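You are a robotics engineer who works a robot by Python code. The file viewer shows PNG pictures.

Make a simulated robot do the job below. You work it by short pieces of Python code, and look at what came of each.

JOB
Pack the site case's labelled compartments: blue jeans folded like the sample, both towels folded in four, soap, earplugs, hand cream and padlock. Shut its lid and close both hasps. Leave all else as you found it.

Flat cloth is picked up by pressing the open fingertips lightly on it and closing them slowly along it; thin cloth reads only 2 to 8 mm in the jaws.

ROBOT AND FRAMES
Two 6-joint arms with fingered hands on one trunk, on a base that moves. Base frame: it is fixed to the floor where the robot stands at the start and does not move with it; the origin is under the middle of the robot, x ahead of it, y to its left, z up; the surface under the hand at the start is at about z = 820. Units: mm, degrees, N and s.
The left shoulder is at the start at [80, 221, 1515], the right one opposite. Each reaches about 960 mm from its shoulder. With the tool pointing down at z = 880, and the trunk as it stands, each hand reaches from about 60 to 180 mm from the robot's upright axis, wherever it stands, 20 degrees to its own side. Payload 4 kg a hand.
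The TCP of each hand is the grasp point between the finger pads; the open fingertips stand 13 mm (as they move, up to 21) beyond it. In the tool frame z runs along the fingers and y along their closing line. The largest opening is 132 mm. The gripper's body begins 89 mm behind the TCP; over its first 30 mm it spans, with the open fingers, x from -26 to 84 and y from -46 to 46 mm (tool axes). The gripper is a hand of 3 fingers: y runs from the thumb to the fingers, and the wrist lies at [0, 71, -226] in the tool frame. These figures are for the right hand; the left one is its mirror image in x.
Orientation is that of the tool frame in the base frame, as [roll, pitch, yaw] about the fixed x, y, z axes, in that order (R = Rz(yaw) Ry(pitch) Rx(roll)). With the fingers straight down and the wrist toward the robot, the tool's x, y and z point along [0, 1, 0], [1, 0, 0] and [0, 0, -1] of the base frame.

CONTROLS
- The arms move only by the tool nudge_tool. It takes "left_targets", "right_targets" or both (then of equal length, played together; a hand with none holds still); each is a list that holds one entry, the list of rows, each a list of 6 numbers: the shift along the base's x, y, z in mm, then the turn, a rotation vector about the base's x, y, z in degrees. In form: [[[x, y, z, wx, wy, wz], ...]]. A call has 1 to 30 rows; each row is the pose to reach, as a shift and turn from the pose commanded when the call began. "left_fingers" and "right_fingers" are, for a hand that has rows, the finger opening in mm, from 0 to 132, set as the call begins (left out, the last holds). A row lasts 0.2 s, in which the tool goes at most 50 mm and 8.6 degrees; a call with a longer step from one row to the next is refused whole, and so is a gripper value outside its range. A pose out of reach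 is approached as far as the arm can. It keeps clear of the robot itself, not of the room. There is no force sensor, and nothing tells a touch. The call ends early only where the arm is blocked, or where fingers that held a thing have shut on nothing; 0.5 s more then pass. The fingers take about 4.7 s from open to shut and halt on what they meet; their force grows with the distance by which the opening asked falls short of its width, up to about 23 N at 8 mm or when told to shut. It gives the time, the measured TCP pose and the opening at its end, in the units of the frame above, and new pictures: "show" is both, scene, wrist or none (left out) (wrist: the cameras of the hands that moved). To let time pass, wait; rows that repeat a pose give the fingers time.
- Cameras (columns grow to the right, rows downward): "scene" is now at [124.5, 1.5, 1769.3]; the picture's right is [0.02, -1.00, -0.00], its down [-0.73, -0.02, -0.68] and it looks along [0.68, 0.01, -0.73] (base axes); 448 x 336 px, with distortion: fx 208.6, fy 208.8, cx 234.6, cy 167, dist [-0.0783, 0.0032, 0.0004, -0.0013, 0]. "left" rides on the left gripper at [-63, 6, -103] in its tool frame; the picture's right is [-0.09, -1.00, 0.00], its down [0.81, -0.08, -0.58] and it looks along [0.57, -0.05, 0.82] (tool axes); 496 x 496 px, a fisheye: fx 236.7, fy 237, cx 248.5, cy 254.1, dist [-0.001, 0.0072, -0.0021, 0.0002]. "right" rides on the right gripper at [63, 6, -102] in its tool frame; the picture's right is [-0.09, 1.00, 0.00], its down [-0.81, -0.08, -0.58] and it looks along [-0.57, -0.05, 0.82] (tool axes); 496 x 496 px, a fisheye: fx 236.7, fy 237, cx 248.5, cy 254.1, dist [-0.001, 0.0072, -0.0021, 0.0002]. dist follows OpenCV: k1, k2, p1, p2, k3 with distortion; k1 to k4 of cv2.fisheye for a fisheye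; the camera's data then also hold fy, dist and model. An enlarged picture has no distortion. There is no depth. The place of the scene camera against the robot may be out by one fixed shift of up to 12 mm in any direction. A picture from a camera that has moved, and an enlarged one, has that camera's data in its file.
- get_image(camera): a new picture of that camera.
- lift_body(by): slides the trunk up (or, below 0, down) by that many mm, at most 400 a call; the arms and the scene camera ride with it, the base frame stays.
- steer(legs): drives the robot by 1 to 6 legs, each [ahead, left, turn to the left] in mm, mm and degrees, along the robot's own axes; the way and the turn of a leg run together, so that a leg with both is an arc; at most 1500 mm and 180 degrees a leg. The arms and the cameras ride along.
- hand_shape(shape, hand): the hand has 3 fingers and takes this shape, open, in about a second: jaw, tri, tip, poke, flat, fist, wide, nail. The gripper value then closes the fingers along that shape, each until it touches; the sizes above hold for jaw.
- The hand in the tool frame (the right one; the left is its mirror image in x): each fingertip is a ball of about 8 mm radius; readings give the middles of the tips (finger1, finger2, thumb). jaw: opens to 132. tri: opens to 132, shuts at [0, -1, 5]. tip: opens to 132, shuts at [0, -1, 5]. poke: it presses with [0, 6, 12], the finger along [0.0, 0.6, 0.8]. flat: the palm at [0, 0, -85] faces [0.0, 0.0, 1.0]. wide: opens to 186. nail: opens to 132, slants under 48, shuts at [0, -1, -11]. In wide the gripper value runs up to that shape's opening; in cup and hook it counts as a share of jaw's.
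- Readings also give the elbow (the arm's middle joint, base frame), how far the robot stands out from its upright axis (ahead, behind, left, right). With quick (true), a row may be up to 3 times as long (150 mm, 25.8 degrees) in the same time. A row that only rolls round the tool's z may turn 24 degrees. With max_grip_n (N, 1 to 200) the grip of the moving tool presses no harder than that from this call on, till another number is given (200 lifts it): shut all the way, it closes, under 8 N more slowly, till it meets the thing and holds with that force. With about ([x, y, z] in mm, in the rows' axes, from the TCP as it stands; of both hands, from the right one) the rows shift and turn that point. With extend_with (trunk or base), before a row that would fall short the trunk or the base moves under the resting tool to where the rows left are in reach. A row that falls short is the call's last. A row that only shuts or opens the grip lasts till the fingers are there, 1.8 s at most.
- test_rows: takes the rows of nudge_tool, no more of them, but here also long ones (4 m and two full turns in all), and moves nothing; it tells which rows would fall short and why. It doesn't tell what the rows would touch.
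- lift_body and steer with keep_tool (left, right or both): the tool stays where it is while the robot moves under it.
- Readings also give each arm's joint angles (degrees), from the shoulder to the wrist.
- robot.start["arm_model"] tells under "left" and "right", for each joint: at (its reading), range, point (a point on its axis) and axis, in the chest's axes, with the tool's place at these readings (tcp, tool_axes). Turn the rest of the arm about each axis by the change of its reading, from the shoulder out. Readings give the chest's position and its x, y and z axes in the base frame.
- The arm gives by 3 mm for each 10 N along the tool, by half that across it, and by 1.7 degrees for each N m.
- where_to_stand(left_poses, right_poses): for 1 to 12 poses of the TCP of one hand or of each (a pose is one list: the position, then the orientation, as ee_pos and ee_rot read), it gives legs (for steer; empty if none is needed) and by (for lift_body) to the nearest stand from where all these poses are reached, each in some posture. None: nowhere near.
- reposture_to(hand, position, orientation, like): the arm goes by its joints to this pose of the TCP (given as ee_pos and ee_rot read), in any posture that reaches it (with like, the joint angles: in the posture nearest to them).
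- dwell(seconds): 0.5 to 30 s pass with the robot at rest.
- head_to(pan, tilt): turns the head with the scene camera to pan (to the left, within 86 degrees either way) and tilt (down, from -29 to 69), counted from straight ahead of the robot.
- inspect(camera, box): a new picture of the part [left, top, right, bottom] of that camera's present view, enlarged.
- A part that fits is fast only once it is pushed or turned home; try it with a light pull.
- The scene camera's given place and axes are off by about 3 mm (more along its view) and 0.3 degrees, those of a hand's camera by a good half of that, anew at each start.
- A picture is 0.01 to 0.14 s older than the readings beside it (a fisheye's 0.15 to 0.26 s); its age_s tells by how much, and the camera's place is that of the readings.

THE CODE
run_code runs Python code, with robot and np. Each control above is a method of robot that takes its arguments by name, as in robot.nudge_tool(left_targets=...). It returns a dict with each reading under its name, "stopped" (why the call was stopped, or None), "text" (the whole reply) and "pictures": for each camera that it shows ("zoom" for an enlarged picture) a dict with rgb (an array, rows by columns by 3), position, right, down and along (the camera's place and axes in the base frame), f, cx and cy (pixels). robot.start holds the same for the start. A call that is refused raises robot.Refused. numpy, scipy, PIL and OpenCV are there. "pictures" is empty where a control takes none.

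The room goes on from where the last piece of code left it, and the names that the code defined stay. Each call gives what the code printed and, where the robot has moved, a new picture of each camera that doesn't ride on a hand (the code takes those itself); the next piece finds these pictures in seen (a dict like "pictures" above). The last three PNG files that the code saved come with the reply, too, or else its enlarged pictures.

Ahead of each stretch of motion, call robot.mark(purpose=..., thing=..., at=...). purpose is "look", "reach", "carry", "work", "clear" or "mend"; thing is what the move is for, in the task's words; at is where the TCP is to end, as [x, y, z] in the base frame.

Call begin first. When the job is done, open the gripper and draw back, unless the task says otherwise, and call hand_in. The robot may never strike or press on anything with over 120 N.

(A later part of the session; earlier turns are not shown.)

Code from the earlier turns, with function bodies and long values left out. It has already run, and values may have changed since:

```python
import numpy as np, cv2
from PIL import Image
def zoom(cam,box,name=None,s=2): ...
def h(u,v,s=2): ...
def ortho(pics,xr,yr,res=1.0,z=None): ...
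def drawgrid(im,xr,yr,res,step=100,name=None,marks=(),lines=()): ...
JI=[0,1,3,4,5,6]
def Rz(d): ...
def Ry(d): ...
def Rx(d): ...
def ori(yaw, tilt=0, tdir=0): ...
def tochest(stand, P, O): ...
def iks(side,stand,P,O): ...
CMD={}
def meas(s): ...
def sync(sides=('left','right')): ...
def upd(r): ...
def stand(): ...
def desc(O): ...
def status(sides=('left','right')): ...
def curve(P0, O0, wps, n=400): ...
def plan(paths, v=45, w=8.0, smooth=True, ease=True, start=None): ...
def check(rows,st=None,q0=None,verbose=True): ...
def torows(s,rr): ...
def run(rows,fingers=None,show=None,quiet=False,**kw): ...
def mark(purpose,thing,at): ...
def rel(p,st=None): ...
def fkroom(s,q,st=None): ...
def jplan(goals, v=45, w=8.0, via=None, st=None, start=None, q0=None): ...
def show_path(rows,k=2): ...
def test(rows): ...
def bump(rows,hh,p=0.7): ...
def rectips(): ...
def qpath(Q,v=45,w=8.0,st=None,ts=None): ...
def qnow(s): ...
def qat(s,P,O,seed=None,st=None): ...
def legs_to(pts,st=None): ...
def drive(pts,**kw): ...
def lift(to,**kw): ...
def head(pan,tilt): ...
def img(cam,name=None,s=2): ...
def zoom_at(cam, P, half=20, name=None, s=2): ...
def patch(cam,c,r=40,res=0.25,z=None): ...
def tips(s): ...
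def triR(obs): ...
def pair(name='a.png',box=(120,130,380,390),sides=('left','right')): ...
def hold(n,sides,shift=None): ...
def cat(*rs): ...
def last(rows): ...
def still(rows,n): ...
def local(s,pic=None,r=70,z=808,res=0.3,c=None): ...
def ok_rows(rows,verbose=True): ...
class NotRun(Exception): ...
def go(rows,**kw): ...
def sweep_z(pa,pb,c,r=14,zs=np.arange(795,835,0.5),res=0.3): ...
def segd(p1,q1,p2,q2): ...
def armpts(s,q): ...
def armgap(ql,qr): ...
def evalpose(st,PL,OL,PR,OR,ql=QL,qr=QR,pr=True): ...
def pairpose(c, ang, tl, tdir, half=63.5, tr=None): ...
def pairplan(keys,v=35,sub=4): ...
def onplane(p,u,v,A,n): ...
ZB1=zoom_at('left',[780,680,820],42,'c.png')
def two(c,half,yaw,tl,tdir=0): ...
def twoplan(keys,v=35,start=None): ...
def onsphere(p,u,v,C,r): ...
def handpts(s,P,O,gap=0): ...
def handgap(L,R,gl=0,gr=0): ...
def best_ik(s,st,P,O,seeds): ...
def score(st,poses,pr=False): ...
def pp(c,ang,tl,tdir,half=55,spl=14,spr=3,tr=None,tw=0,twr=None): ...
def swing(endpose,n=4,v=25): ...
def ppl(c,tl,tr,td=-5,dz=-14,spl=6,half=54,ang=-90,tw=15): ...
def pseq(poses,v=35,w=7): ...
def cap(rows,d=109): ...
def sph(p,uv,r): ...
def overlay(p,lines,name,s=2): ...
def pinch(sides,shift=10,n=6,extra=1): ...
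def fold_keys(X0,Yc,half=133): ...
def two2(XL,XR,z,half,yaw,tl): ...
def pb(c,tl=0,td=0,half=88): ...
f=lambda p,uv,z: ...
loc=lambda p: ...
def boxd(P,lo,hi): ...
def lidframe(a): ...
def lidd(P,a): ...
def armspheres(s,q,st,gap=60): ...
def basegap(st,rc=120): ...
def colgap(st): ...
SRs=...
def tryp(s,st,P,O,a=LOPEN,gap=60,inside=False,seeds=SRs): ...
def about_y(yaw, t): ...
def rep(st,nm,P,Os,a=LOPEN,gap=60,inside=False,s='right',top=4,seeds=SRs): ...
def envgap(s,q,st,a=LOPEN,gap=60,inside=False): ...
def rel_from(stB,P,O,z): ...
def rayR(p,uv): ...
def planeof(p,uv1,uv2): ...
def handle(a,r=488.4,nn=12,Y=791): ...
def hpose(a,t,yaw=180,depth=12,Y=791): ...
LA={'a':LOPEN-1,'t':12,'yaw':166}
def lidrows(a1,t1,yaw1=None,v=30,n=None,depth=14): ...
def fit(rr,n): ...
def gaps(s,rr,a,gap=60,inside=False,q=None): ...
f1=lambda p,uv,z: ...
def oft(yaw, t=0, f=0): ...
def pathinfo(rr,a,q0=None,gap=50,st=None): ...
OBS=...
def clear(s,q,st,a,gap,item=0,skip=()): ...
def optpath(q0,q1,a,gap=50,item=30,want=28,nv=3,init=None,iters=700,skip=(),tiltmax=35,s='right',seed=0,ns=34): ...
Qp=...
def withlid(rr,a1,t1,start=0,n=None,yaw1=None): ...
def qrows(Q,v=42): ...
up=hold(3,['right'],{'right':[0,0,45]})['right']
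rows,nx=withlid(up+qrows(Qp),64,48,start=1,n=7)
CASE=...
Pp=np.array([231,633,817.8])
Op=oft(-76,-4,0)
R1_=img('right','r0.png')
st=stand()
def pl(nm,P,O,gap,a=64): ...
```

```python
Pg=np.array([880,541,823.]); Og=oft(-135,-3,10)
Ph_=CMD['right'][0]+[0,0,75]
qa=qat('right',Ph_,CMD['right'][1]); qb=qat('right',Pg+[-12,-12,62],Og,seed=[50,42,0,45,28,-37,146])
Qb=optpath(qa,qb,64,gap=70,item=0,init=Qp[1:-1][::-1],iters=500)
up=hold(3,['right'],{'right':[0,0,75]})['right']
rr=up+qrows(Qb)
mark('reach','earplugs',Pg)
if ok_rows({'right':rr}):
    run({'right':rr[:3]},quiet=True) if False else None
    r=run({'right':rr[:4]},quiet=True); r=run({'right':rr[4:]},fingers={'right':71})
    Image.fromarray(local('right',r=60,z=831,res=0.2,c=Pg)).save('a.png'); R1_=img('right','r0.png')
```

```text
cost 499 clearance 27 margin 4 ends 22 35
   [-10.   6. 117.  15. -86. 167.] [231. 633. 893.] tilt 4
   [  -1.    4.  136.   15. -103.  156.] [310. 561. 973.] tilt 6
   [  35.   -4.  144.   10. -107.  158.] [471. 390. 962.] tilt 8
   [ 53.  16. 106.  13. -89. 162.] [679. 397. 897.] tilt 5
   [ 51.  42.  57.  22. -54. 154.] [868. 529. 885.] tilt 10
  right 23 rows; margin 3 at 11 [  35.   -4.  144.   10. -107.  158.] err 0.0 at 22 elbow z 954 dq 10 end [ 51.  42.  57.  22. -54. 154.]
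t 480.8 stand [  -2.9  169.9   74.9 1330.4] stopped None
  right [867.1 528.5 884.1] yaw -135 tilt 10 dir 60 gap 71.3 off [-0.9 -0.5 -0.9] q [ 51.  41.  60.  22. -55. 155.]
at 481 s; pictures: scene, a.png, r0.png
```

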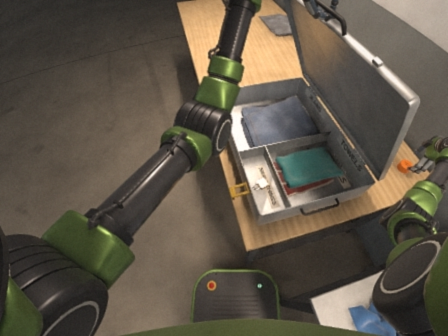

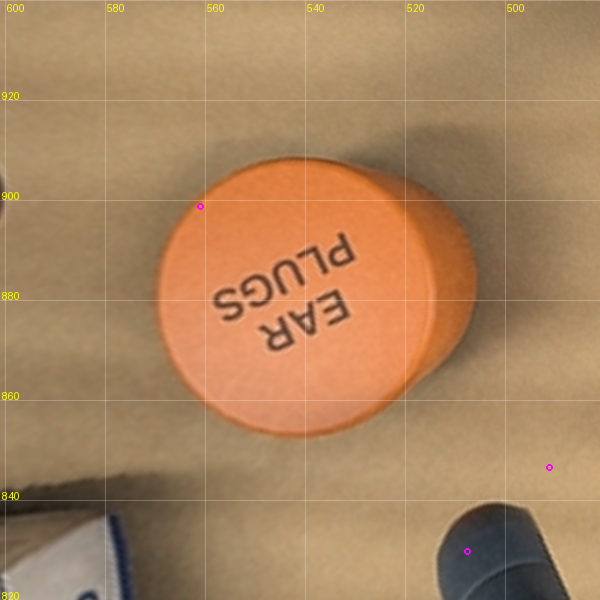

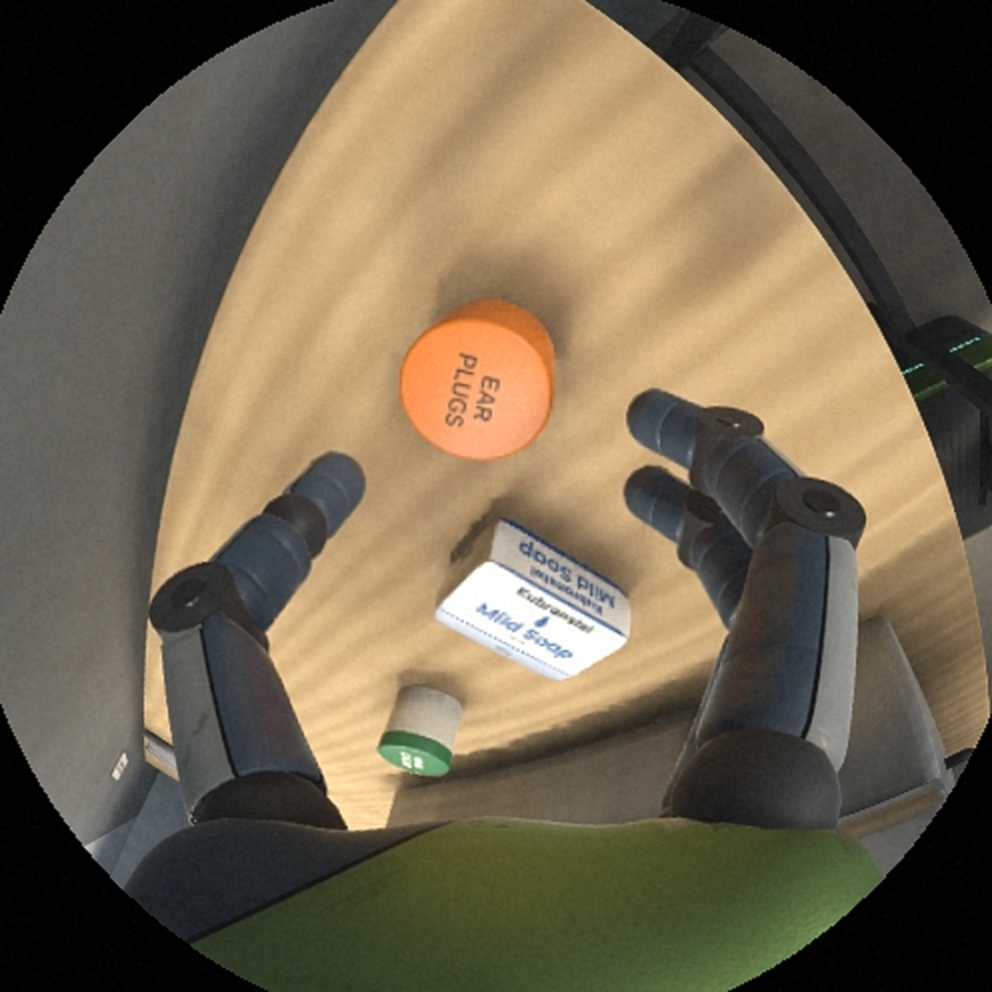

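```python
ZC=zoom('right',[170,320,250,400],'r1.png'); ZS=zoom('right',[205,240,325,360],'r0.png')
Pg=np.array([880.5,542,823.5])
r=go(plan({'right':[(Pg+[-2,-2,30],Og),(Pg,Og)]},v=[25,15]))
print(tips('right').round(1))
r=run(hold(1,['right']),fingers={'right':0})
zoom('right',[130,120,370,360],'a.png');
```

```text
right 4 rows; margin 20 at 0 [ 50.  45.  49.  24. -48. 152.] err 0.0 at 1 elbow z 1092 dq 11 end [ 50.  48.  35.  28. -39. 146.]
t 483.0 stand [  -3.   169.9   74.9 1330.4] stopped None
  right [880.  541.3 822.7] yaw -135 tilt 10 dir 60 gap 71.3 off [-0.5 -0.7 -0.8] q [ 50.  46.  40.  27. -42. 147.]
[[859.4 503.9 809.5]
 [842.6 520.5 810.5]
 [911.6 573.7 826.6]]
t 484.6 stand [  -2.9  169.9   74.9 1330.4] stopped None
  right [880.2 542.1 823.5] yaw -135 tilt 10 dir 60 gap 48.4 off [-0.3  0.1  0. ] q [ 50.  46.  40.  27. -42. 148.]
at 485 s; pictures: scene, r1.png, r0.png, a.png
```

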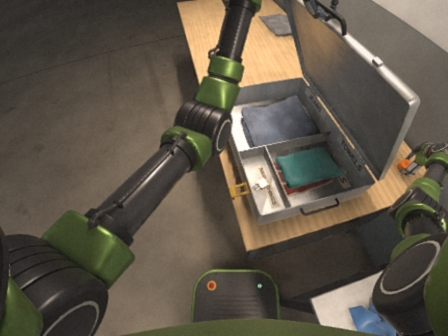

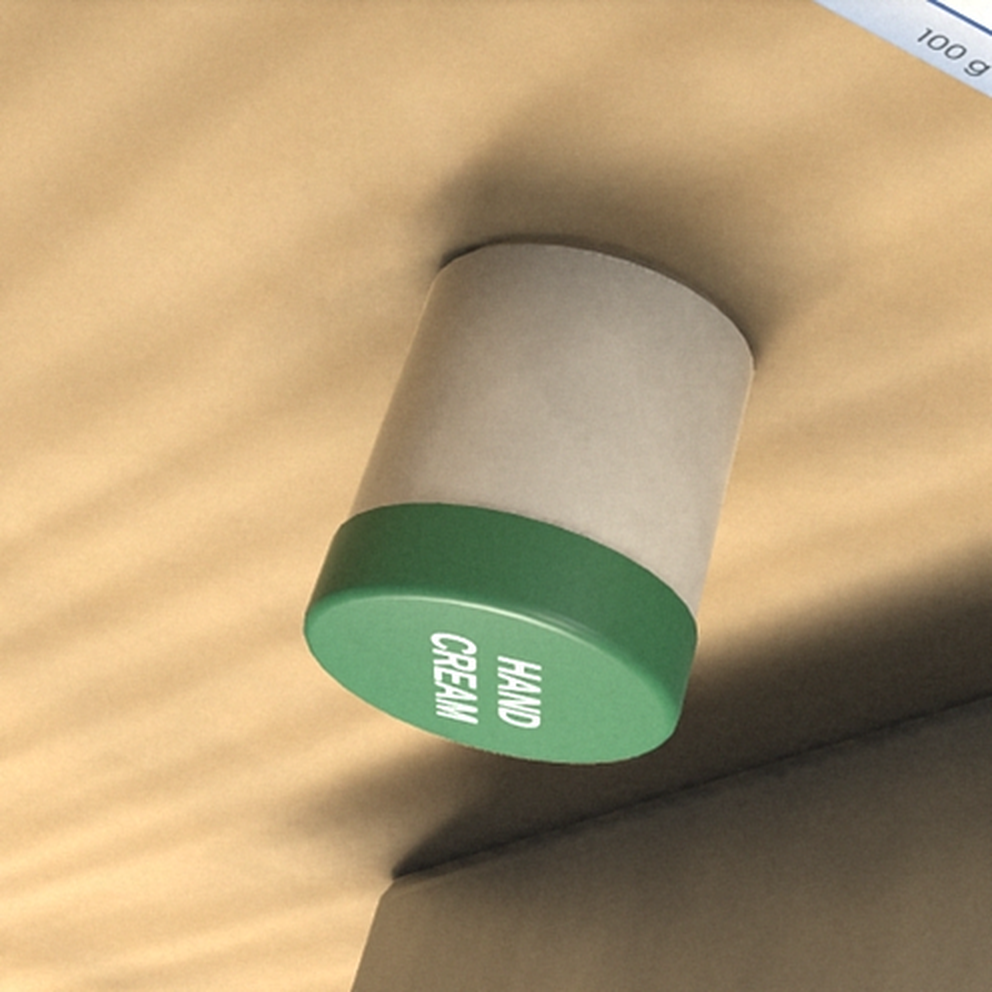

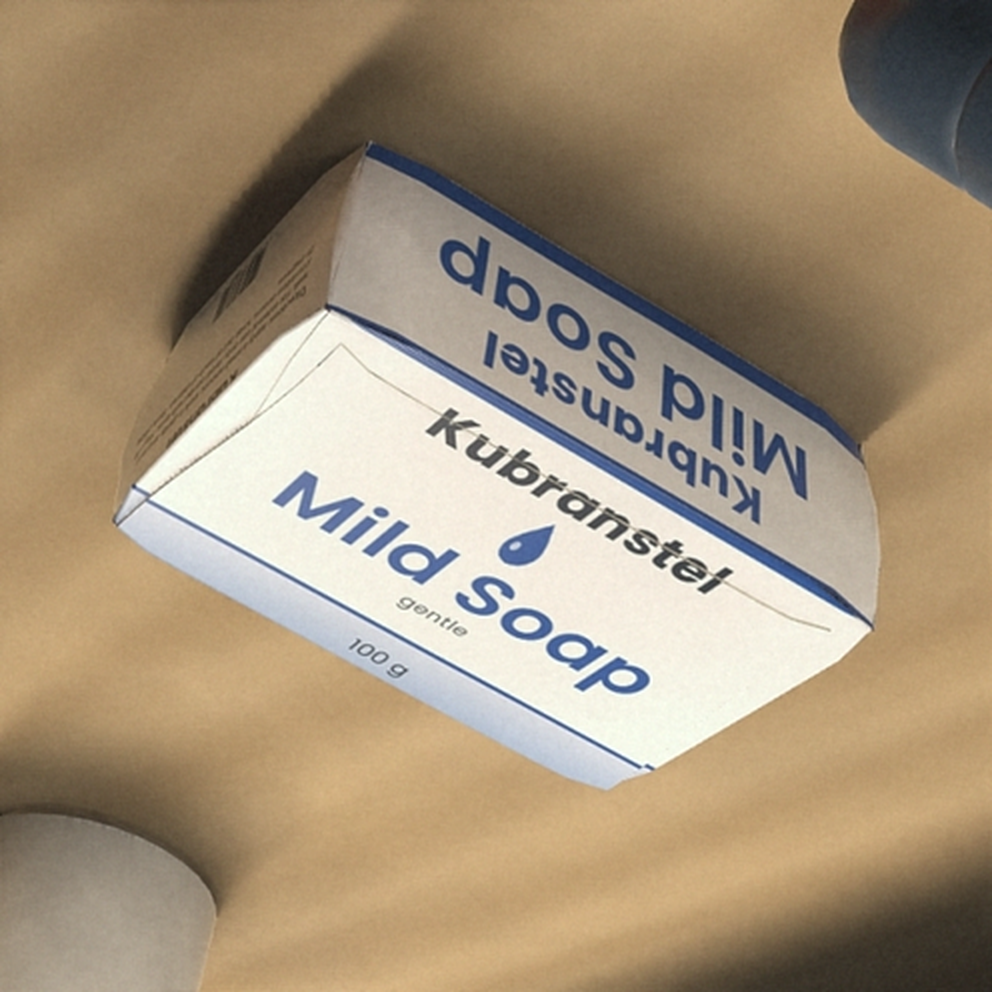

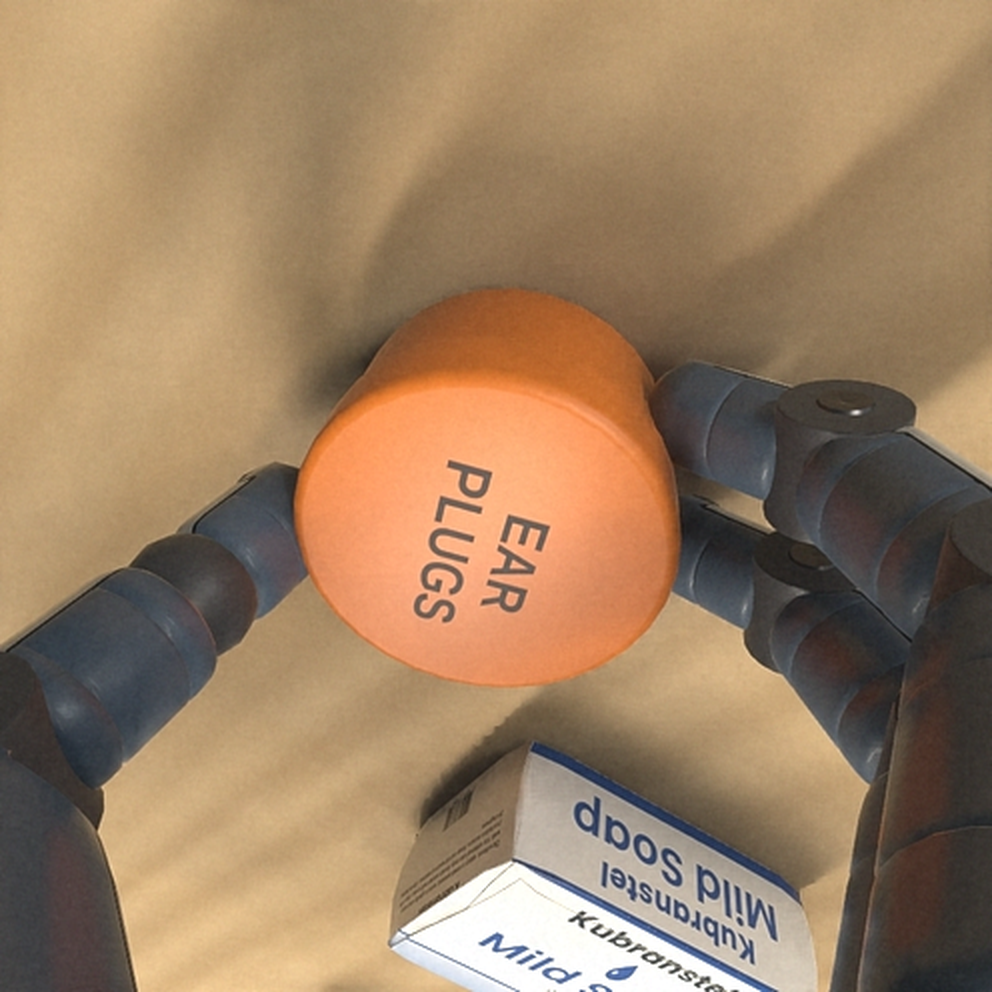

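```python
print('foot',[f1(ZC,uv,801) for uv in [(440,268),(530,243),(650,272),(754,365)]])
for z in (850,855,860,865): print(z,'top c',f1(ZC,(492,680),z),'d',np.linalg.norm(f1(ZC,(304,625),z)-f1(ZC,(682,720),z)).round(1))
print(triR([(ZC,*h(488,678)),(ZB1,*h(419,514))]))
print('soap',[f1(ZS,uv,832) for uv in [(328,308),(874,629),(610,789),(115,523)]],f1(ZS,(370,143),801),f1(ZS,(861,441),801))
```

```text
foot [array([763.1, 811.8, 801. ]), array([757.9, 790.4, 801. ]), array([740.1, 779.8, 801. ]), array([711. , 789.2, 801. ])]
850 top c [724.5 825.5 850. ] d 63.5
855 top c [731.1 811.8 855. ] d 61.1
860 top c [737.8 798.1 860. ] d 58.6
865 top c [744.4 784.4 865. ] d 56.3
(array([736.1, 808.5, 856. ]), [2.3, 2.3])
soap [array([824.5, 601.1, 832. ]), array([737.8, 591.4, 832. ]), array([730.9, 647.9, 832. ]), array([818.1, 657.4, 832. ])] [824.8 600.6 801. ] [739.4 590.2 801. ]
at 485 s; pictures: none, as the robot has not moved
```

```python
OBS['cream']=([704,776,801],[765,837,857])
out=[]
for cz in (1240,1280,1330):
  stc=tuple(st[:3])+(cz,)
  for yaw in (-95,-80,-65,-50):
    for t in (15,25,35):
      for f_ in (5,15,25):
        b=tryp('right',stc,np.array([734.5,806,843.]),oft(yaw,t,f_),15,76,True,seeds=SRs[:2])
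        if not b or b[0][3]<22: continue
        best=None
        for yp in (-80,-74):
            b2=tryp('right',st,np.array([249,592,846.]),oft(yp,t,f_),64,70,True,seeds=[[-15,-10,0,120,0,-55,165]])
            if b2 and b2[1]>2 and (best is None or b2[2]['case']>best[1]): best=(yp,b2[2]['case'],b2[0][JI].round())
        if best: out.append((min(min(b[2].values())-10,best[1]*3),cz,yaw,t,f_,b[0][JI].round(),{k:round(v) for k,v in b[2].items() if v<60},best[0],round(best[1]),best[2]))
out.sort(key=lambda t:-t[0])
for o in out[:12]: print(o[1:])
```

```text
(1240, -95, 15, 5, array([ 24.,  63.,  25.,  19., -44., 132.]), {'lid': 37}, -80, 1, array([-19.,  -9., 123.,  -8., -67., 169.]))
(1240, -65, 25, 5, array([ 27.,  56.,  37.,  38., -58.,  94.]), {'lid': 7, 'case': 58}, -74, -3, array([-25., -11., 122., -16., -63., 166.]))
(1280, -95, 25, 5, array([ 22.,  57.,  28.,   9., -35., 135.]), {'lid': 22, 'case': 44}, -74, -3, array([-25., -11., 122., -16., -63., 166.]))
(1280, -80, 25, 5, array([ 25.,  55.,  32.,  28., -43., 109.]), {'lid': 28, 'case': 49}, -74, -3, array([-25., -11., 122., -16., -63., 166.]))
(1280, -65, 25, 5, array([ 27.,  58.,  25.,  43., -51.,  86.]), {'lid': 37, 'case': 58}, -74, -3, array([-25., -11., 122., -16., -63., 166.]))
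(1280, -95, 15, 25, array([ 28.,  46.,  45.,  44., -34., 116.]), {'lid': -2, 'case': 49}, -74, -4, array([-14., -22., 125.,   7., -38., 158.]))
(1280, -80, 15, 25, array([ 31.,  52.,  32.,  62., -46.,  91.]), {'lid': 32}, -74, -4, array([-14., -22., 125.,   7., -38., 158.]))
(1330, -95, 15, 25, array([ 28.,  49.,  29.,  60., -27.,  97.]), {'lid': 20, 'case': 49}, -74, -4, array([-14., -22., 125.,   7., -38., 158.]))
(1240, -80, 15, 15, array([ 29.,  56.,  36.,  43., -52., 107.]), {'lid': 13}, -74, -4, array([-16., -16., 125.,   2., -53., 161.]))
(1280, -95, 15, 15, array([ 26.,  53.,  35.,  31., -38., 124.]), {'lid': 26}, -74, -4, array([-16., -16., 125.,   2., -53., 161.]))
(1280, -80, 15, 15, array([ 29.,  59.,  23.,  50., -45.,  97.]), {'lid': 56}, -74, -4, array([-16., -16., 125.,   2., -53., 161.]))
(1240, -80, 15, 25, array([ 31.,  50.,  42.,  56., -50., 101.]), {'lid': -5, 'case': 54}, -74, -4, array([-14., -22., 125.,   7., -38., 158.]))
at 485 s; pictures: none, as the robot has not moved
```

```python
for Y in (552,558,564):
    for yaw in (-80,-77): pl('tub',(190,Y,826),oft(yaw,-3,10),58)
Pp=np.array([190,560,826.5]); Op=oft(-79,-3,10)
up=plan({'right':[(CMD['right'][0]+[-6,-6,50],Og)]},v=18)['right']
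qa=qat('right',*up[-1]); qb=qat('right',Pp+[8,8,75],Op,seed=[-15,-10,0,125,13,-70,168]); print(qb.round())
OBS.pop('tub',None)
Qp2=optpath(qa,qb,64,gap=50,item=36,init=[[52,15,110,17,-95,159],[35,-4,144,10,-107,160],[0,4,142,17,-106,158]],iters=600)
```

```text
tub (190, 552, 826) (array([-17., -18., 126.,  10., -59., 172.]), {'white': 48, 'case': -7})
tub (190, 552, 826) (array([-16., -17., 126.,  13., -60., 167.]), {'white': 49, 'case': -7})
tub (190, 558, 826) (array([-17., -17., 125.,  10., -60., 172.]), {'white': 47, 'case': -1})
tub (190, 558, 826) (array([-16., -16., 125.,  13., -61., 168.]), {'white': 48, 'case': -1})
tub (190, 564, 826) (array([-17., -16., 125.,  10., -60., 172.]), {'white': 47, 'case': 5})
tub (190, 564, 826) (array([-16., -15., 124.,  13., -61., 168.]), {'white': 47, 'case': 5})
[-15. -11.   0. 134.  11. -74. 172.]
cost 654 clearance 13 margin 3 ends 32 2
   [ 50.  44.  51.  23. -50. 153.] [874. 536. 874.] tilt 10
   [ 54.  16. 104.  19. -83. 162.] [699. 418. 902.] tilt 5
   [  44.   -4.  141.   14. -107.  165.] [482. 362. 947.] tilt 8
   [   8.    4.  144.   20. -112.  158.] [ 339.  513. 1003.] tilt 4
   [-15. -11. 134.  11. -74. 172.] [198. 568. 902.] tilt 10
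at 485 s; pictures: none, as the robot has not moved
```

```python
Op=oft(-76,-3,7); Pp=np.array([190.5,563,826.5])
qb=qat('right',np.array([204,588,900.]),Op,seed=qb); print(qb.round())
Qp2=optpath(qa,qb,64,gap=50,item=34,init=Qp2[1:-1],iters=400)
mark('carry','earplugs',Pp)
r=go({'right':up+qrows(Qp2)})
R1_=img('right'); overlay(R1_,CASE,'r0.png'); Image.fromarray(local('right',r=75,z=804,res=0.25,c=np.array([215,580,0]))).save('a.png')
```

```text
[-13.  -5.   0. 129.  14. -79. 168.]
cost 562 clearance 22 margin 3 ends 34 10
   [ 50.  44.  51.  23. -50. 153.] [874. 536. 874.] tilt 10
   [ 53.  17. 104.  20. -82. 162.] [697. 430. 904.] tilt 6
   [  43.   -4.  141.   14. -106.  164.] [483. 368. 948.] tilt 7
   [   9.    4.  143.   20. -112.  164.] [ 340.  509. 1002.] tilt 1
   [-13.  -5. 129.  14. -79. 168.] [204. 588. 900.] tilt 8
  right 24 rows; margin 3 at 18 [  10.    4.  143.   20. -112.  164.] err 0.0 at 4 elbow z 954 dq 13 end [-13.  -5. 129.  14. -79. 168.]
t 490.0 stand [  -2.9  169.9   74.9 1330.4] stopped None
  right [203.2 587.2 901.9] yaw -76 tilt 7 dir 127 gap 48.4 off [-0.8 -0.8  1.9] q [-14.  -6. 131.  13. -80. 169.]
at 490 s; pictures: scene, r0.png, a.png
```

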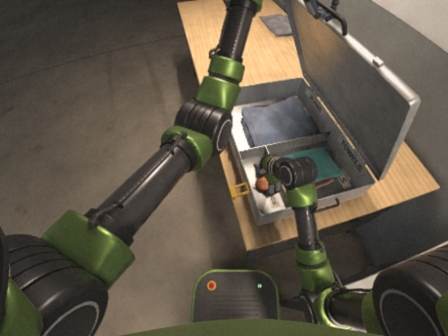

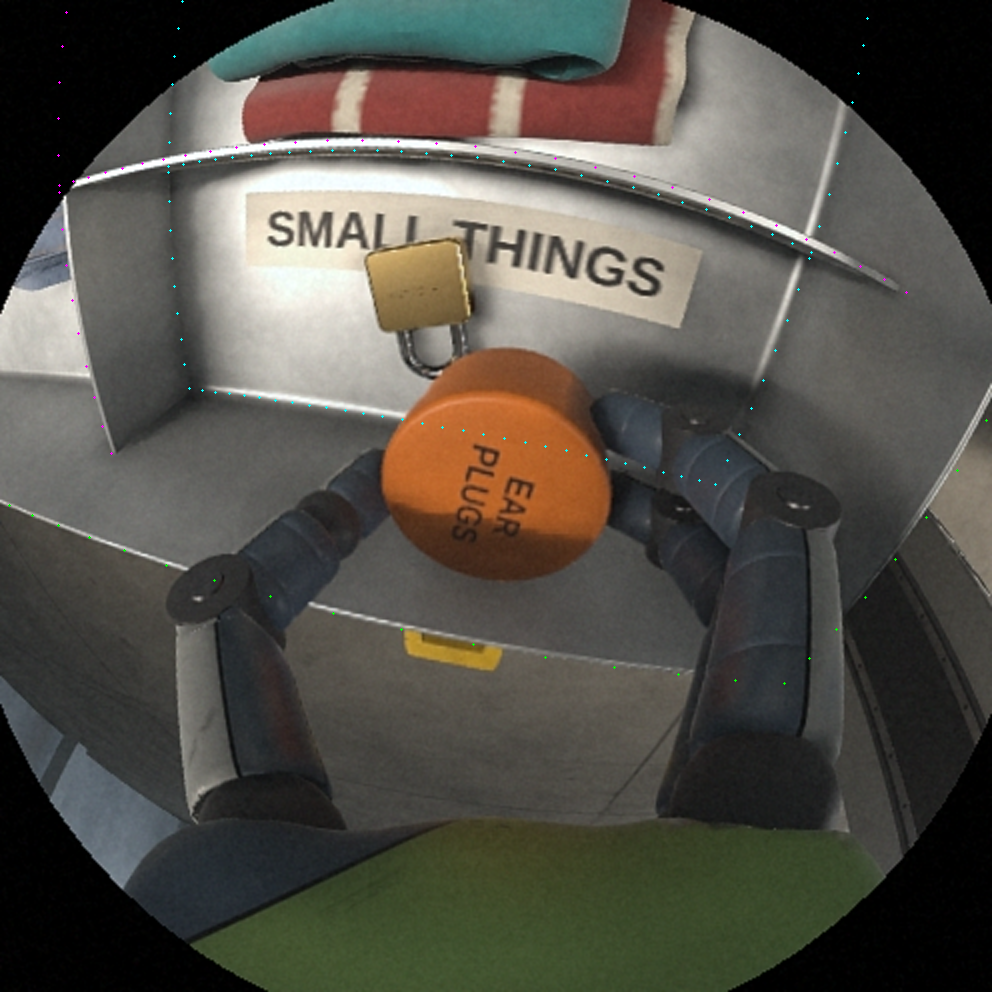

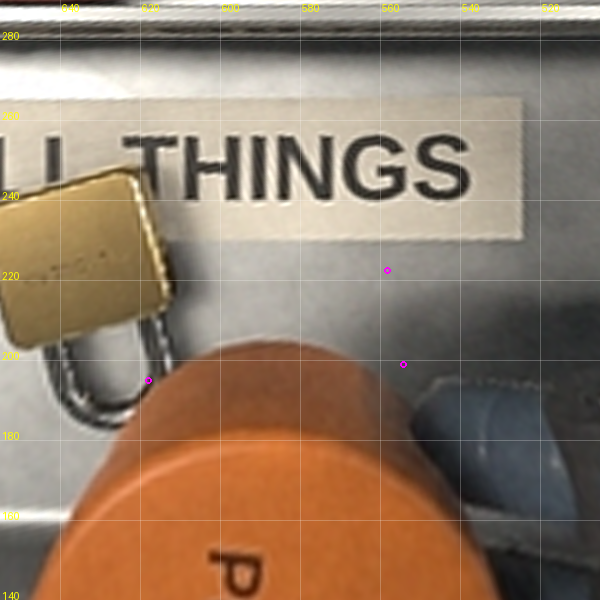

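```python
print(CMD, LA)
p=img('right')
```

```text
{'left': (array([ 413.1,  791. , 1357.9]), array([[-0. , -0.7,  0.7],
       [-1. ,  0.1,  0. ],
       [-0.1, -0.7, -0.7]])), 'right': (array([204., 588., 900.]), array([[ 1. ,  0.2, -0.1],
       [ 0.2, -1. ,  0.1],
       [-0.1, -0.1, -1. ]]))} {'a': 64, 't': 48, 'yaw': 176}
at 490 s; pictures: none, as the robot has not moved
```

```python
p=img('right','r.png')
```

```text
at 490 s; pictures: r.png
```

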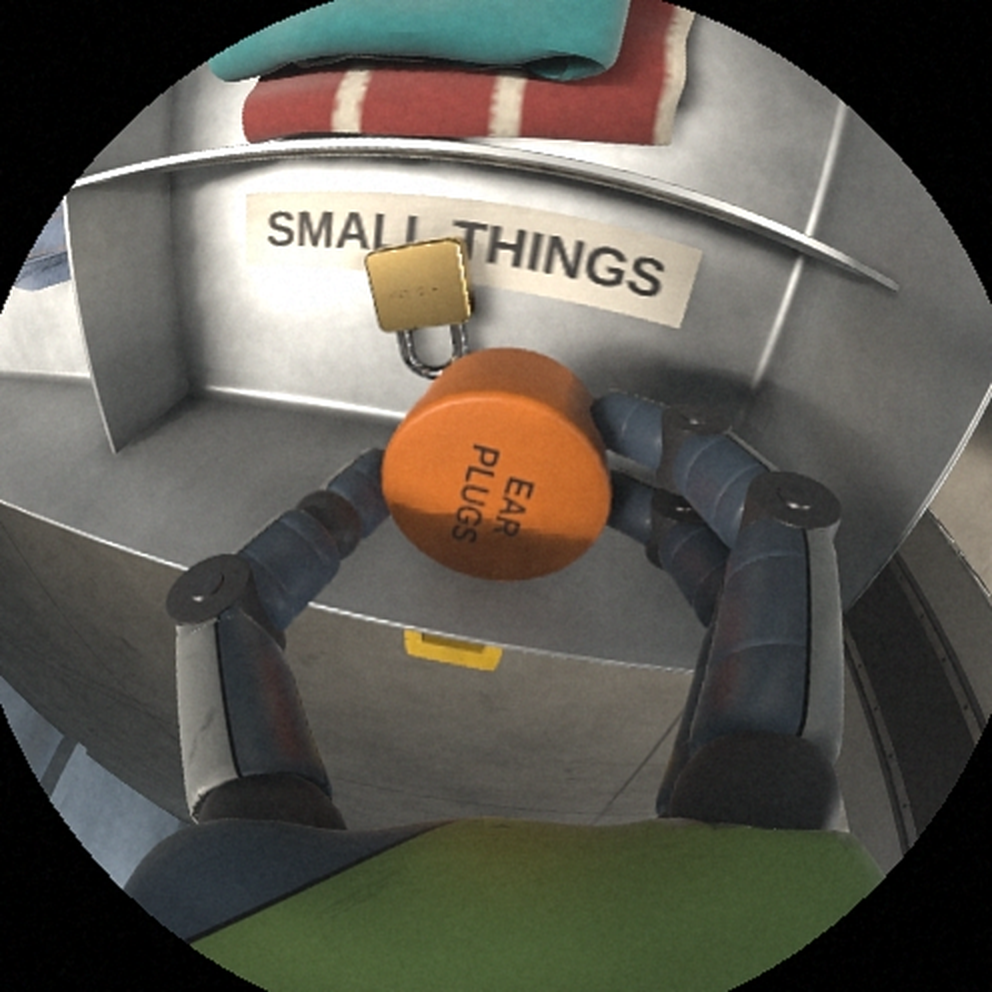

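```python
print(Pp,np.round(Op,2)); print(st)
for P in [(198,582,870),(193,575,840),(190.5,563,826.5),(192,563,826.5),(200,572,850),(205,580,880)]:
    pl('p',P,Op,50); pl('o',P,Op,60)
print(OBS)
print(meas('right'), tips('right'))
```

```text
[190.5 563.  826.5] [[ 1.   0.2 -0.1]
 [ 0.2 -1.   0.1]
 [-0.1 -0.1 -1. ]]
(np.float64(-2.9270548656112667), np.float64(169.94082013987602), np.float64(74.9), 1330.4)
p (198, 582, 870) (array([-15.,  -8., 127.,  13., -73., 168.]), {'white': 47, 'case': 15})
o (198, 582, 870) (array([-15.,  -8., 127.,  13., -73., 168.]), {'white': 47, 'case': 14})
p (193, 575, 840) (array([-16., -11., 124.,  13., -68., 168.]), {'white': 46, 'case': 10})
o (193, 575, 840) (array([-16., -11., 124.,  13., -68., 168.]), {'white': 46, 'case': 9})
p (190.5, 563, 826.5) (array([-16., -14., 124.,  13., -65., 167.]), {'white': 46, 'case': 7})
o (190.5, 563, 826.5) (array([-16., -14., 124.,  13., -65., 167.]), {'white': 46, 'case': 6})
p (192, 563, 826.5) (array([-16., -14., 124.,  13., -65., 167.]), {'white': 47, 'case': 8})
o (192, 563, 826.5) (array([-16., -14., 124.,  13., -65., 167.]), {'white': 47, 'case': 6})
p (200, 572, 850) (array([-14., -11., 126.,  14., -70., 167.]), {'white': 46, 'case': 17})
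o (200, 572, 850) (array([-14., -11., 126.,  14., -70., 167.]), {'white': 46, 'case': 15})
p (205, 580, 880) (array([-13.,  -8., 128.,  14., -75., 167.]), {'white': 48, 'case': 22})
o (205, 580, 880) (array([-13.,  -8., 128.,  14., -75., 167.]), {'white': 48, 'case': 21})
{'soap': ([732, 593, 801], [826, 660, 833]), 'cream': ([704, 776, 801], [765, 837, 857]), 'towels': ([290, 550, 801], [570, 760, 850])}
(array([203.2, 587.2, 901.9]), array([[ 1. ,  0.2, -0.1],
       [ 0.2, -1. ,  0.1],
       [-0.1, -0.1, -1. ]])) [[222.4 558.2 891.9]
 [199.  554.  894. ]
 [195.  618.  902.8]]
at 490 s; pictures: none, as the robot has not moved
```

```python
Pp=np.array([191.,563,826.5])
mark('carry','earplugs',Pp)
r=go(plan({'right':[((198,581,868),Op),((193,571,841),Op),(Pp,Op)]},v=[24,18,9]))
print(meas('right')[0],tips('right'))
p=img('right','r.png')
```

```text
right 5 rows; margin 4 at 0 [-14.  -8. 127.  14. -75. 168.] err 0.0 at 0 elbow z 954 dq 5 end [-16. -14. 124.  13. -65. 167.]
t 492.3 stand [  -2.9  169.9   74.9 1330.4] stopped None
  right [190.6 562.5 827.3] yaw -76 tilt 8 dir 127 gap 48.4 off [-0.4 -0.5  0.8] q [-16. -15. 125.  13. -65. 167.]
[190.6 562.5 827.3] [[209.7 535.5 817.4]
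 [186.4 529.3 819.3]
 [182.6 594.  826.8]]
at 492 s; pictures: scene, r.png
```

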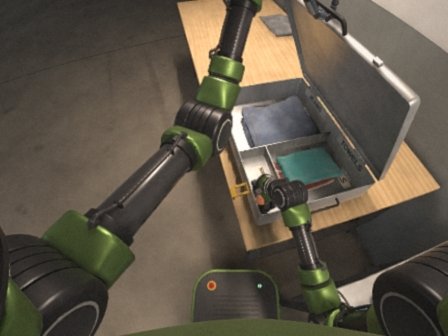

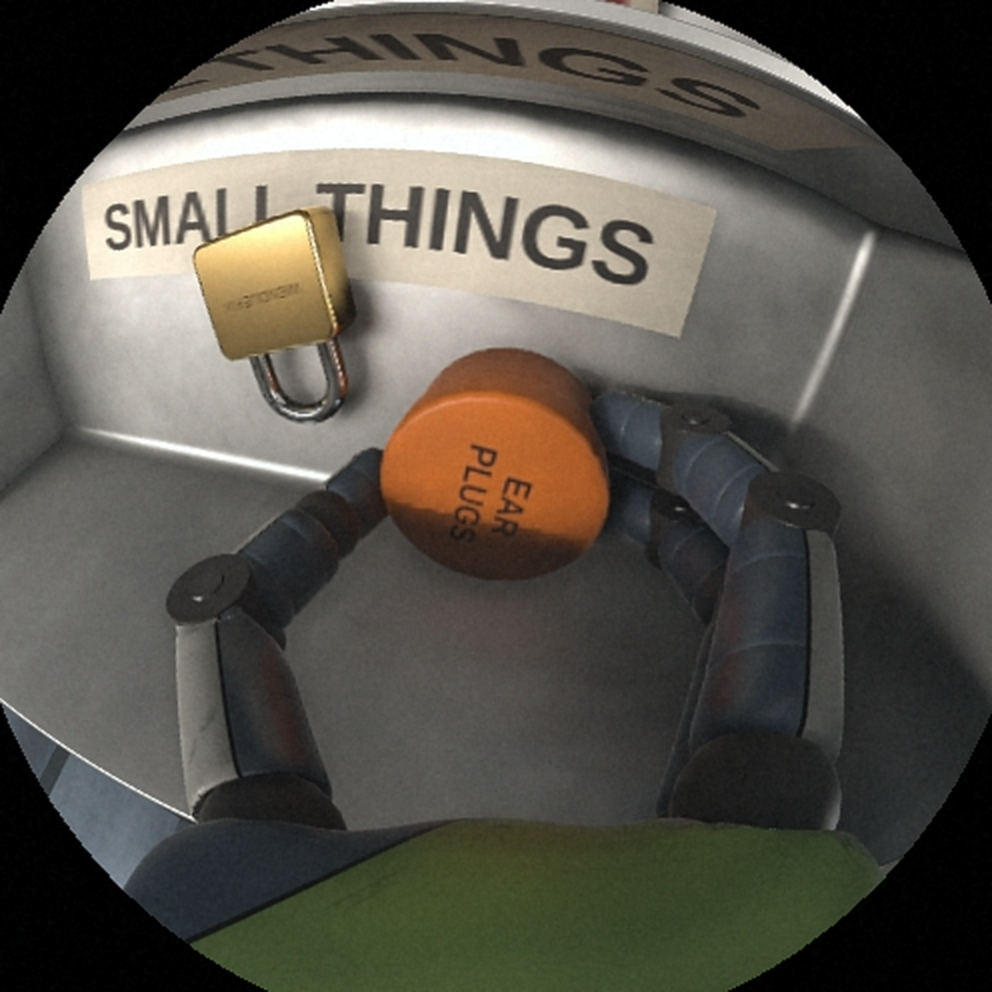

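```python
mark('clear','earplugs',(222,600,930))
r=go(hold(2,['right']),fingers={'right':61})
print(tips('right'))
r=go(plan({'right':[((192,564,850),Op),((203,578,885),Op),((222,600,930),oft(-76,0,7))]},v=[13,25,35]))
p=img('right','r.png')
```

```text
right 2 rows; margin 5 at 0 [-16. -14. 124.  13. -65. 167.] err 0.0 at 0 elbow z 957 dq 2 end [-16. -14. 124.  13. -65. 167.]
t 493.6 stand [  -2.9  169.9   74.9 1330.4] stopped None
  right [190.9 562.6 826.5] yaw -76 tilt 8 dir 127 gap 60.3 off [-0.1 -0.4  0. ] q [-16. -15. 125.  13. -65. 167.]
[[211.2 528.4 816.5]
 [188.2 523.9 817.6]
 [181.9 600.7 827.1]]
  right 5 rows; margin 4 at 1 [-16. -12. 127.  13. -70. 168.] err 0.0 at 4 elbow z 954 dq 5 end [-12.  -1. 131.  12. -84. 167.]
t 495.2 stand [  -2.9  169.9   74.9 1330.4] stopped None
  right [221.7 599.  930. ] yaw -76 tilt 7 dir 105 gap 60.3 off [-0.3 -1.   0. ] q [-12.  -2. 133.  12. -85. 167.]
at 495 s; pictures: scene, r.png
```

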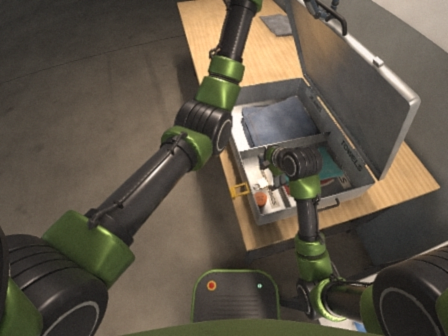

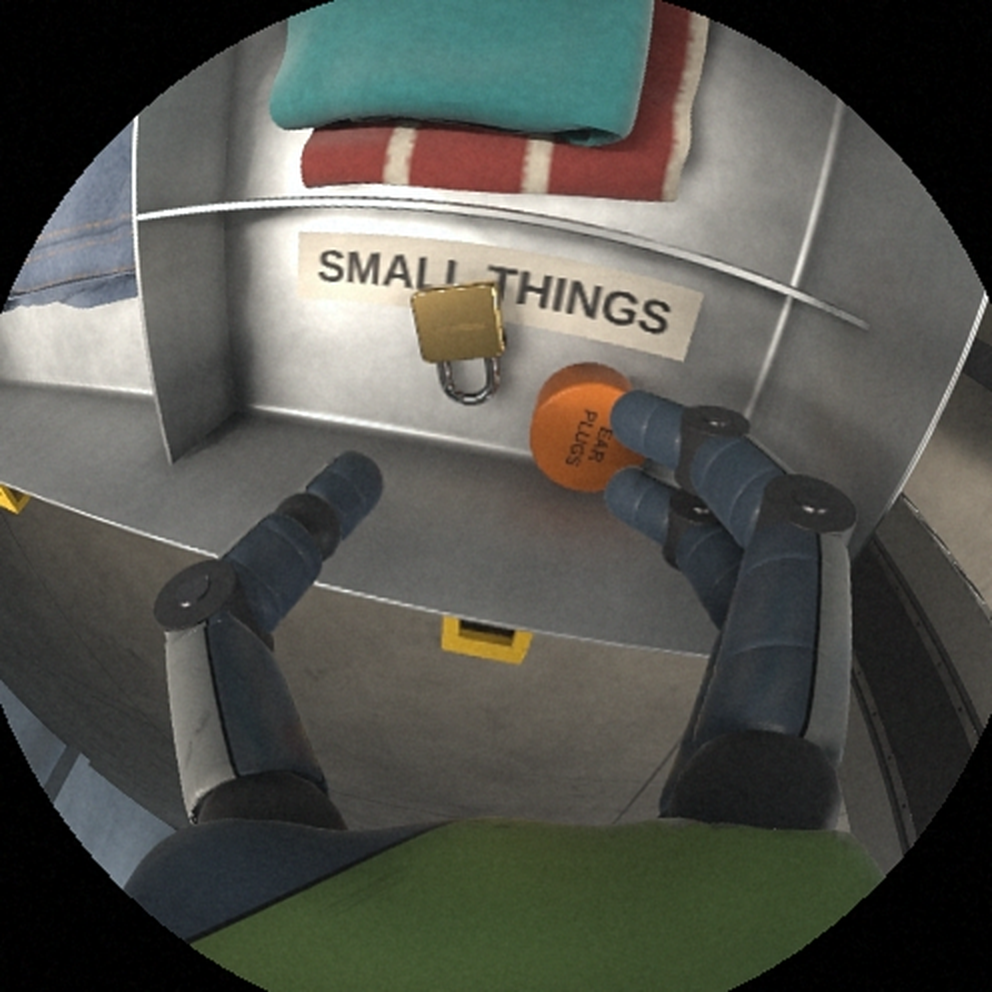

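```python
pR=p
xr=[140,300]; yr=[460,790]
from PIL import Image
a=np.array(drawgrid(ortho([pR],xr,yr,0.35,804),xr,yr,0.35,20)); b=np.array(drawgrid(ortho([pR],xr,yr,0.35,834),xr,yr,0.35,20))
Image.fromarray(np.vstack([a,b])).save('o.png')
print(np.array(Qp)[:,JI].round() if 'Qp' in globals() else None); print(np.array(Qp2)[:,JI].round())
```

```text
[[  47.   37.   64.   22.  -67.  152.]
 [  52.   15.  110.   17.  -95.  159.]
 [  35.   -4.  144.   10. -107.  160.]
 [  -0.    8.  140.   17. -110.  158.]
 [ -10.    6.  118.   15.  -86.  167.]]
[[  50.   44.   51.   23.  -50.  153.]
 [  53.   17.  104.   20.  -82.  162.]
 [  43.   -4.  141.   14. -106.  164.]
 [   9.    4.  143.   20. -112.  164.]
 [ -13.   -5.  129.   14.  -79.  168.]]
at 495 s; pictures: o.png
```

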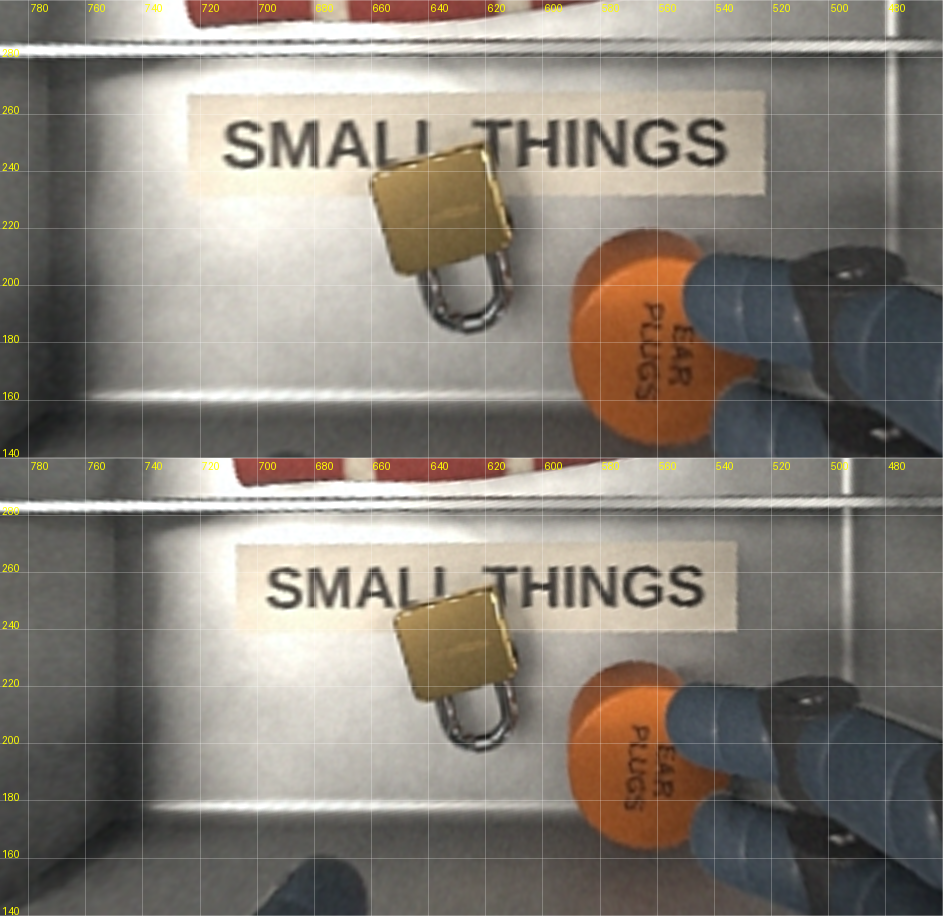

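```python
st=stand()
for t,f in [(0,8),(5,10),(8,10),(10,6)]:
    O=oft(-84,t,f)
    for P in [(778,624.5,824),(776,618,870),(768,590,900)]:
        for a in (64,56,50,45):
            b=tryp('right',st,np.array(P,float),O,a,74)
            if b: print(t,f,P,a,b[0][JI].round(),round(b[1]),{k:round(v) for k,v in b[2].items() if v<60})
            else: print(t,f,P,'none'); break
```

```text
0 8 (778, 624.5, 824) 64 [ 44.  53.  27.  48. -65. 100.] 25 {'lid': 28}
0 8 (778, 624.5, 824) 56 [ 44.  53.  27.  48. -65. 100.] 25 {'lid': 39}
0 8 (778, 624.5, 824) 50 [ 44.  53.  27.  48. -65. 100.] 25 {'lid': 50}
0 8 (778, 624.5, 824) 45 [ 44.  53.  27.  48. -65. 100.] 25 {'lid': 59}
0 8 (776, 618, 870) 64 [ 44.  48.  44.  45. -74. 109.] 41 {'lid': 33}
0 8 (776, 618, 870) 56 [ 44.  48.  44.  45. -74. 109.] 41 {'lid': 41}
0 8 (776, 618, 870) 50 [ 44.  48.  44.  45. -74. 109.] 41 {'lid': 49}
0 8 (776, 618, 870) 45 [ 44.  48.  44.  45. -74. 109.] 41 {'lid': 57}
0 8 (768, 590, 900) 64 [ 46.  43.  59.  44. -82. 114.] 33 {'lid': 48}
0 8 (768, 590, 900) 56 [ 46.  43.  59.  44. -82. 114.] 33 {'lid': 56}
0 8 (768, 590, 900) 50 [ 46.  43.  59.  44. -82. 114.] 33 {}
0 8 (768, 590, 900) 45 [ 46.  43.  59.  44. -82. 114.] 33 {}
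5 10 (778, 624.5, 824) 64 [ 44.  45.  41.  47. -65. 101.] 39 {'lid': 25}
5 10 (778, 624.5, 824) 56 [ 44.  45.  41.  47. -65. 101.] 39 {'lid': 34}
5 10 (778, 624.5, 824) 50 [ 44.  45.  41.  47. -65. 101.] 39 {'lid': 41}
5 10 (778, 624.5, 824) 45 [ 44.  45.  41.  47. -65. 101.] 39 {'lid': 46}
5 10 (776, 618, 870) 64 [ 44.  42.  53.  44. -72. 108.] 43 {'lid': 32}
5 10 (776, 618, 870) 56 [ 44.  42.  53.  44. -72. 108.] 43 {'lid': 40}
5 10 (776, 618, 870) 50 [ 44.  42.  53.  44. -72. 108.] 43 {'lid': 47}
5 10 (776, 618, 870) 45 [ 44.  42.  53.  44. -72. 108.] 43 {'lid': 52}
5 10 (768, 590, 900) 64 [ 46.  39.  65.  44. -79. 113.] 36 {'lid': 48}
5 10 (768, 590, 900) 56 [ 46.  39.  65.  44. -79. 113.] 36 {'lid': 57}
5 10 (768, 590, 900) 50 [ 46.  39.  65.  44. -79. 113.] 36 {}
5 10 (768, 590, 900) 45 [ 46.  39.  65.  44. -79. 113.] 36 {}
8 10 (778, 624.5, 824) 64 [ 43.  42.  46.  46. -64. 102.] 44 {'lid': 21}
8 10 (778, 624.5, 824) 56 [ 43.  42.  46.  46. -64. 102.] 44 {'lid': 29}
8 10 (778, 624.5, 824) 50 [ 43.  42.  46.  46. -64. 102.] 44 {'lid': 36}
8 10 (778, 624.5, 824) 45 [ 43.  42.  46.  46. -64. 102.] 44 {'lid': 41}
8 10 (776, 618, 870) 64 [ 44.  40.  57.  43. -71. 108.] 44 {'lid': 28}
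8 10 (776, 618, 870) 56 [ 44.  40.  57.  43. -71. 108.] 44 {'lid': 37}
8 10 (776, 618, 870) 50 [ 44.  40.  57.  43. -71. 108.] 44 {'lid': 43}
8 10 (776, 618, 870) 45 [ 44.  40.  57.  43. -71. 108.] 44 {'lid': 48}
8 10 (768, 590, 900) 64 [ 46.  37.  69.  42. -78. 112.] 37 {'lid': 47}
8 10 (768, 590, 900) 56 [ 46.  37.  69.  42. -78. 112.] 37 {'lid': 53}
8 10 (768, 590, 900) 50 [ 46.  37.  69.  42. -78. 112.] 37 {'lid': 60}
8 10 (768, 590, 900) 45 [ 46.  37.  69.  42. -78. 112.] 37 {}
10 6 (778, 624.5, 824) 64 [ 42.  42.  48.  40. -63. 104.] 46 {'lid': 10}
10 6 (778, 624.5, 824) 56 [ 42.  42.  48.  40. -63. 104.] 46 {'lid': 19}
10 6 (778, 624.5, 824) 50 [ 42.  42.  48.  40. -63. 104.] 46 {'lid': 26}
10 6 (778, 624.5, 824) 45 [ 42.  42.  48.  40. -63. 104.] 46 {'lid': 32}
10 6 (776, 618, 870) 64 [ 42.  40.  58.  38. -71. 110.] 44 {'lid': 17}
10 6 (776, 618, 870) 56 [ 42.  40.  58.  38. -71. 110.] 44 {'lid': 27}
10 6 (776, 618, 870) 50 [ 42.  40.  58.  38. -71. 110.] 44 {'lid': 34}
10 6 (776, 618, 870) 45 [ 42.  40.  58.  38. -71. 110.] 44 {'lid': 39}
10 6 (768, 590, 900) 64 [ 44.  37.  70.  37. -78. 113.] 37 {'lid': 36}
10 6 (768, 590, 900) 56 [ 44.  37.  70.  37. -78. 113.] 37 {'lid': 43}
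10 6 (768, 590, 900) 50 [ 44.  37.  70.  37. -78. 113.] 37 {'lid': 50}
10 6 (768, 590, 900) 45 [ 44.  37.  70.  37. -78. 113.] 37 {'lid': 55}
at 495 s; pictures: none, as the robot has not moved
```

```python
for t,f in [(0,8),(0,12),(3,10),(5,10),(3,14)]:
    for P in [(221,692,827),(221,696,827)]:
        pl(f'{t},{f}',P,oft(-78,t,f),66)
Os=oft(-84,3,10); Ph=np.array([772,608,882.])
qh=qat('right',Ph,Os,seed=[46,40,0,62,44,-79,113]); print(qh.round())
q0=qnow('right'); print(q0.round())
Qs=optpath(q0,qh,[64,64,64,64,60,56],gap=66,item=0,init=[[9,4,143,20,-112,164],[43,-4,141,14,-106,164],[53,17,104,28,-85,145]],iters=900)
```

```text
0,8 (221, 692, 827) (array([-13.,   5., 105.,  11., -63., 166.]), {'case': 10})
0,8 (221, 696, 827) (array([-13.,   5., 104.,  11., -63., 166.]), {'case': 6})
0,12 (221, 692, 827) (array([-13.,   3., 106.,  13., -58., 164.]), {'white': 78, 'case': 12})
0,12 (221, 696, 827) (array([-13.,   3., 105.,  13., -58., 164.]), {'white': 80, 'case': 8})
3,10 (221, 692, 827) (array([-15.,   3., 106.,   8., -60., 166.]), {'case': 11})
3,10 (221, 696, 827) (array([-15.,   4., 105.,   8., -60., 166.]), {'case': 7})
5,10 (221, 692, 827) (array([-16.,   3., 106.,   6., -59., 167.]), {'white': 80, 'case': 11})
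5,10 (221, 696, 827) (array([-16.,   4., 105.,   6., -59., 167.]), {'case': 7})
3,14 (221, 692, 827) (array([-14.,   1., 107.,  10., -55., 165.]), {'white': 73, 'case': 13})
3,14 (221, 696, 827) (array([-14.,   2., 107.,  10., -55., 165.]), {'white': 75, 'case': 9})
[ 45.  42.   0.  56.  45. -76. 110.]
[-12.  -1.   0. 131.  12. -84. 167.]
cost 458 clearance 28 margin 4 ends 42 33
   [-12.  -1. 131.  12. -84. 167.] [222. 600. 930.] tilt 7
   [   9.    0.  143.    7. -104.  166.] [371. 505. 980.] tilt 5
   [  42.   -3.  141.   12. -109.  152.] [497. 357. 953.] tilt 11
   [ 54.  15. 108.  26. -95. 139.] [668. 400. 902.] tilt 4
   [ 45.  42.  56.  45. -76. 110.] [772. 608. 882.] tilt 10
at 495 s; pictures: none, as the robot has not moved
```

```python
rr=qrows(Qs); print(len(rr))
rows,nx=withlid(rr,56,54,start=len(rr)-8,n=6)
mark('reach','soap',(778,624.5,824))
r=go(rows,fingers={'right':76}); LA.update(nx)
p=img('right','r.png')
```

```text
20
  left 20 rows; margin 32 at 14 [-21.  64.  74.  64. -68. 140.] err 0.0 at 14 elbow z 1168 dq 3 end [-18.  58.  81.  68. -67. 139.]
  right 20 rows; margin 4 at 4 [  11.   -0.  143.    7. -105.  165.] err 0.0 at 19 elbow z 955 dq 9 end [ 45.  42.  56.  45. -76. 110.]
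t 500.7 stand [  -2.9  169.9   74.9 1330.4] stopped None
  left [ 353.6  792.1 1326.4] yaw 173 tilt 54 dir 1 gap 0.0 off [-0.6  1.1  0. ] q [-19.  58.  84.  67. -68. 141.]
  right [771.1 607.4 881.6] yaw -84 tilt 10 dir 79 gap 74.6 off [-0.8 -0.6 -0.4] q [ 46.  41.  60.  45. -77. 111.]
at 501 s; pictures: scene, r.png
```

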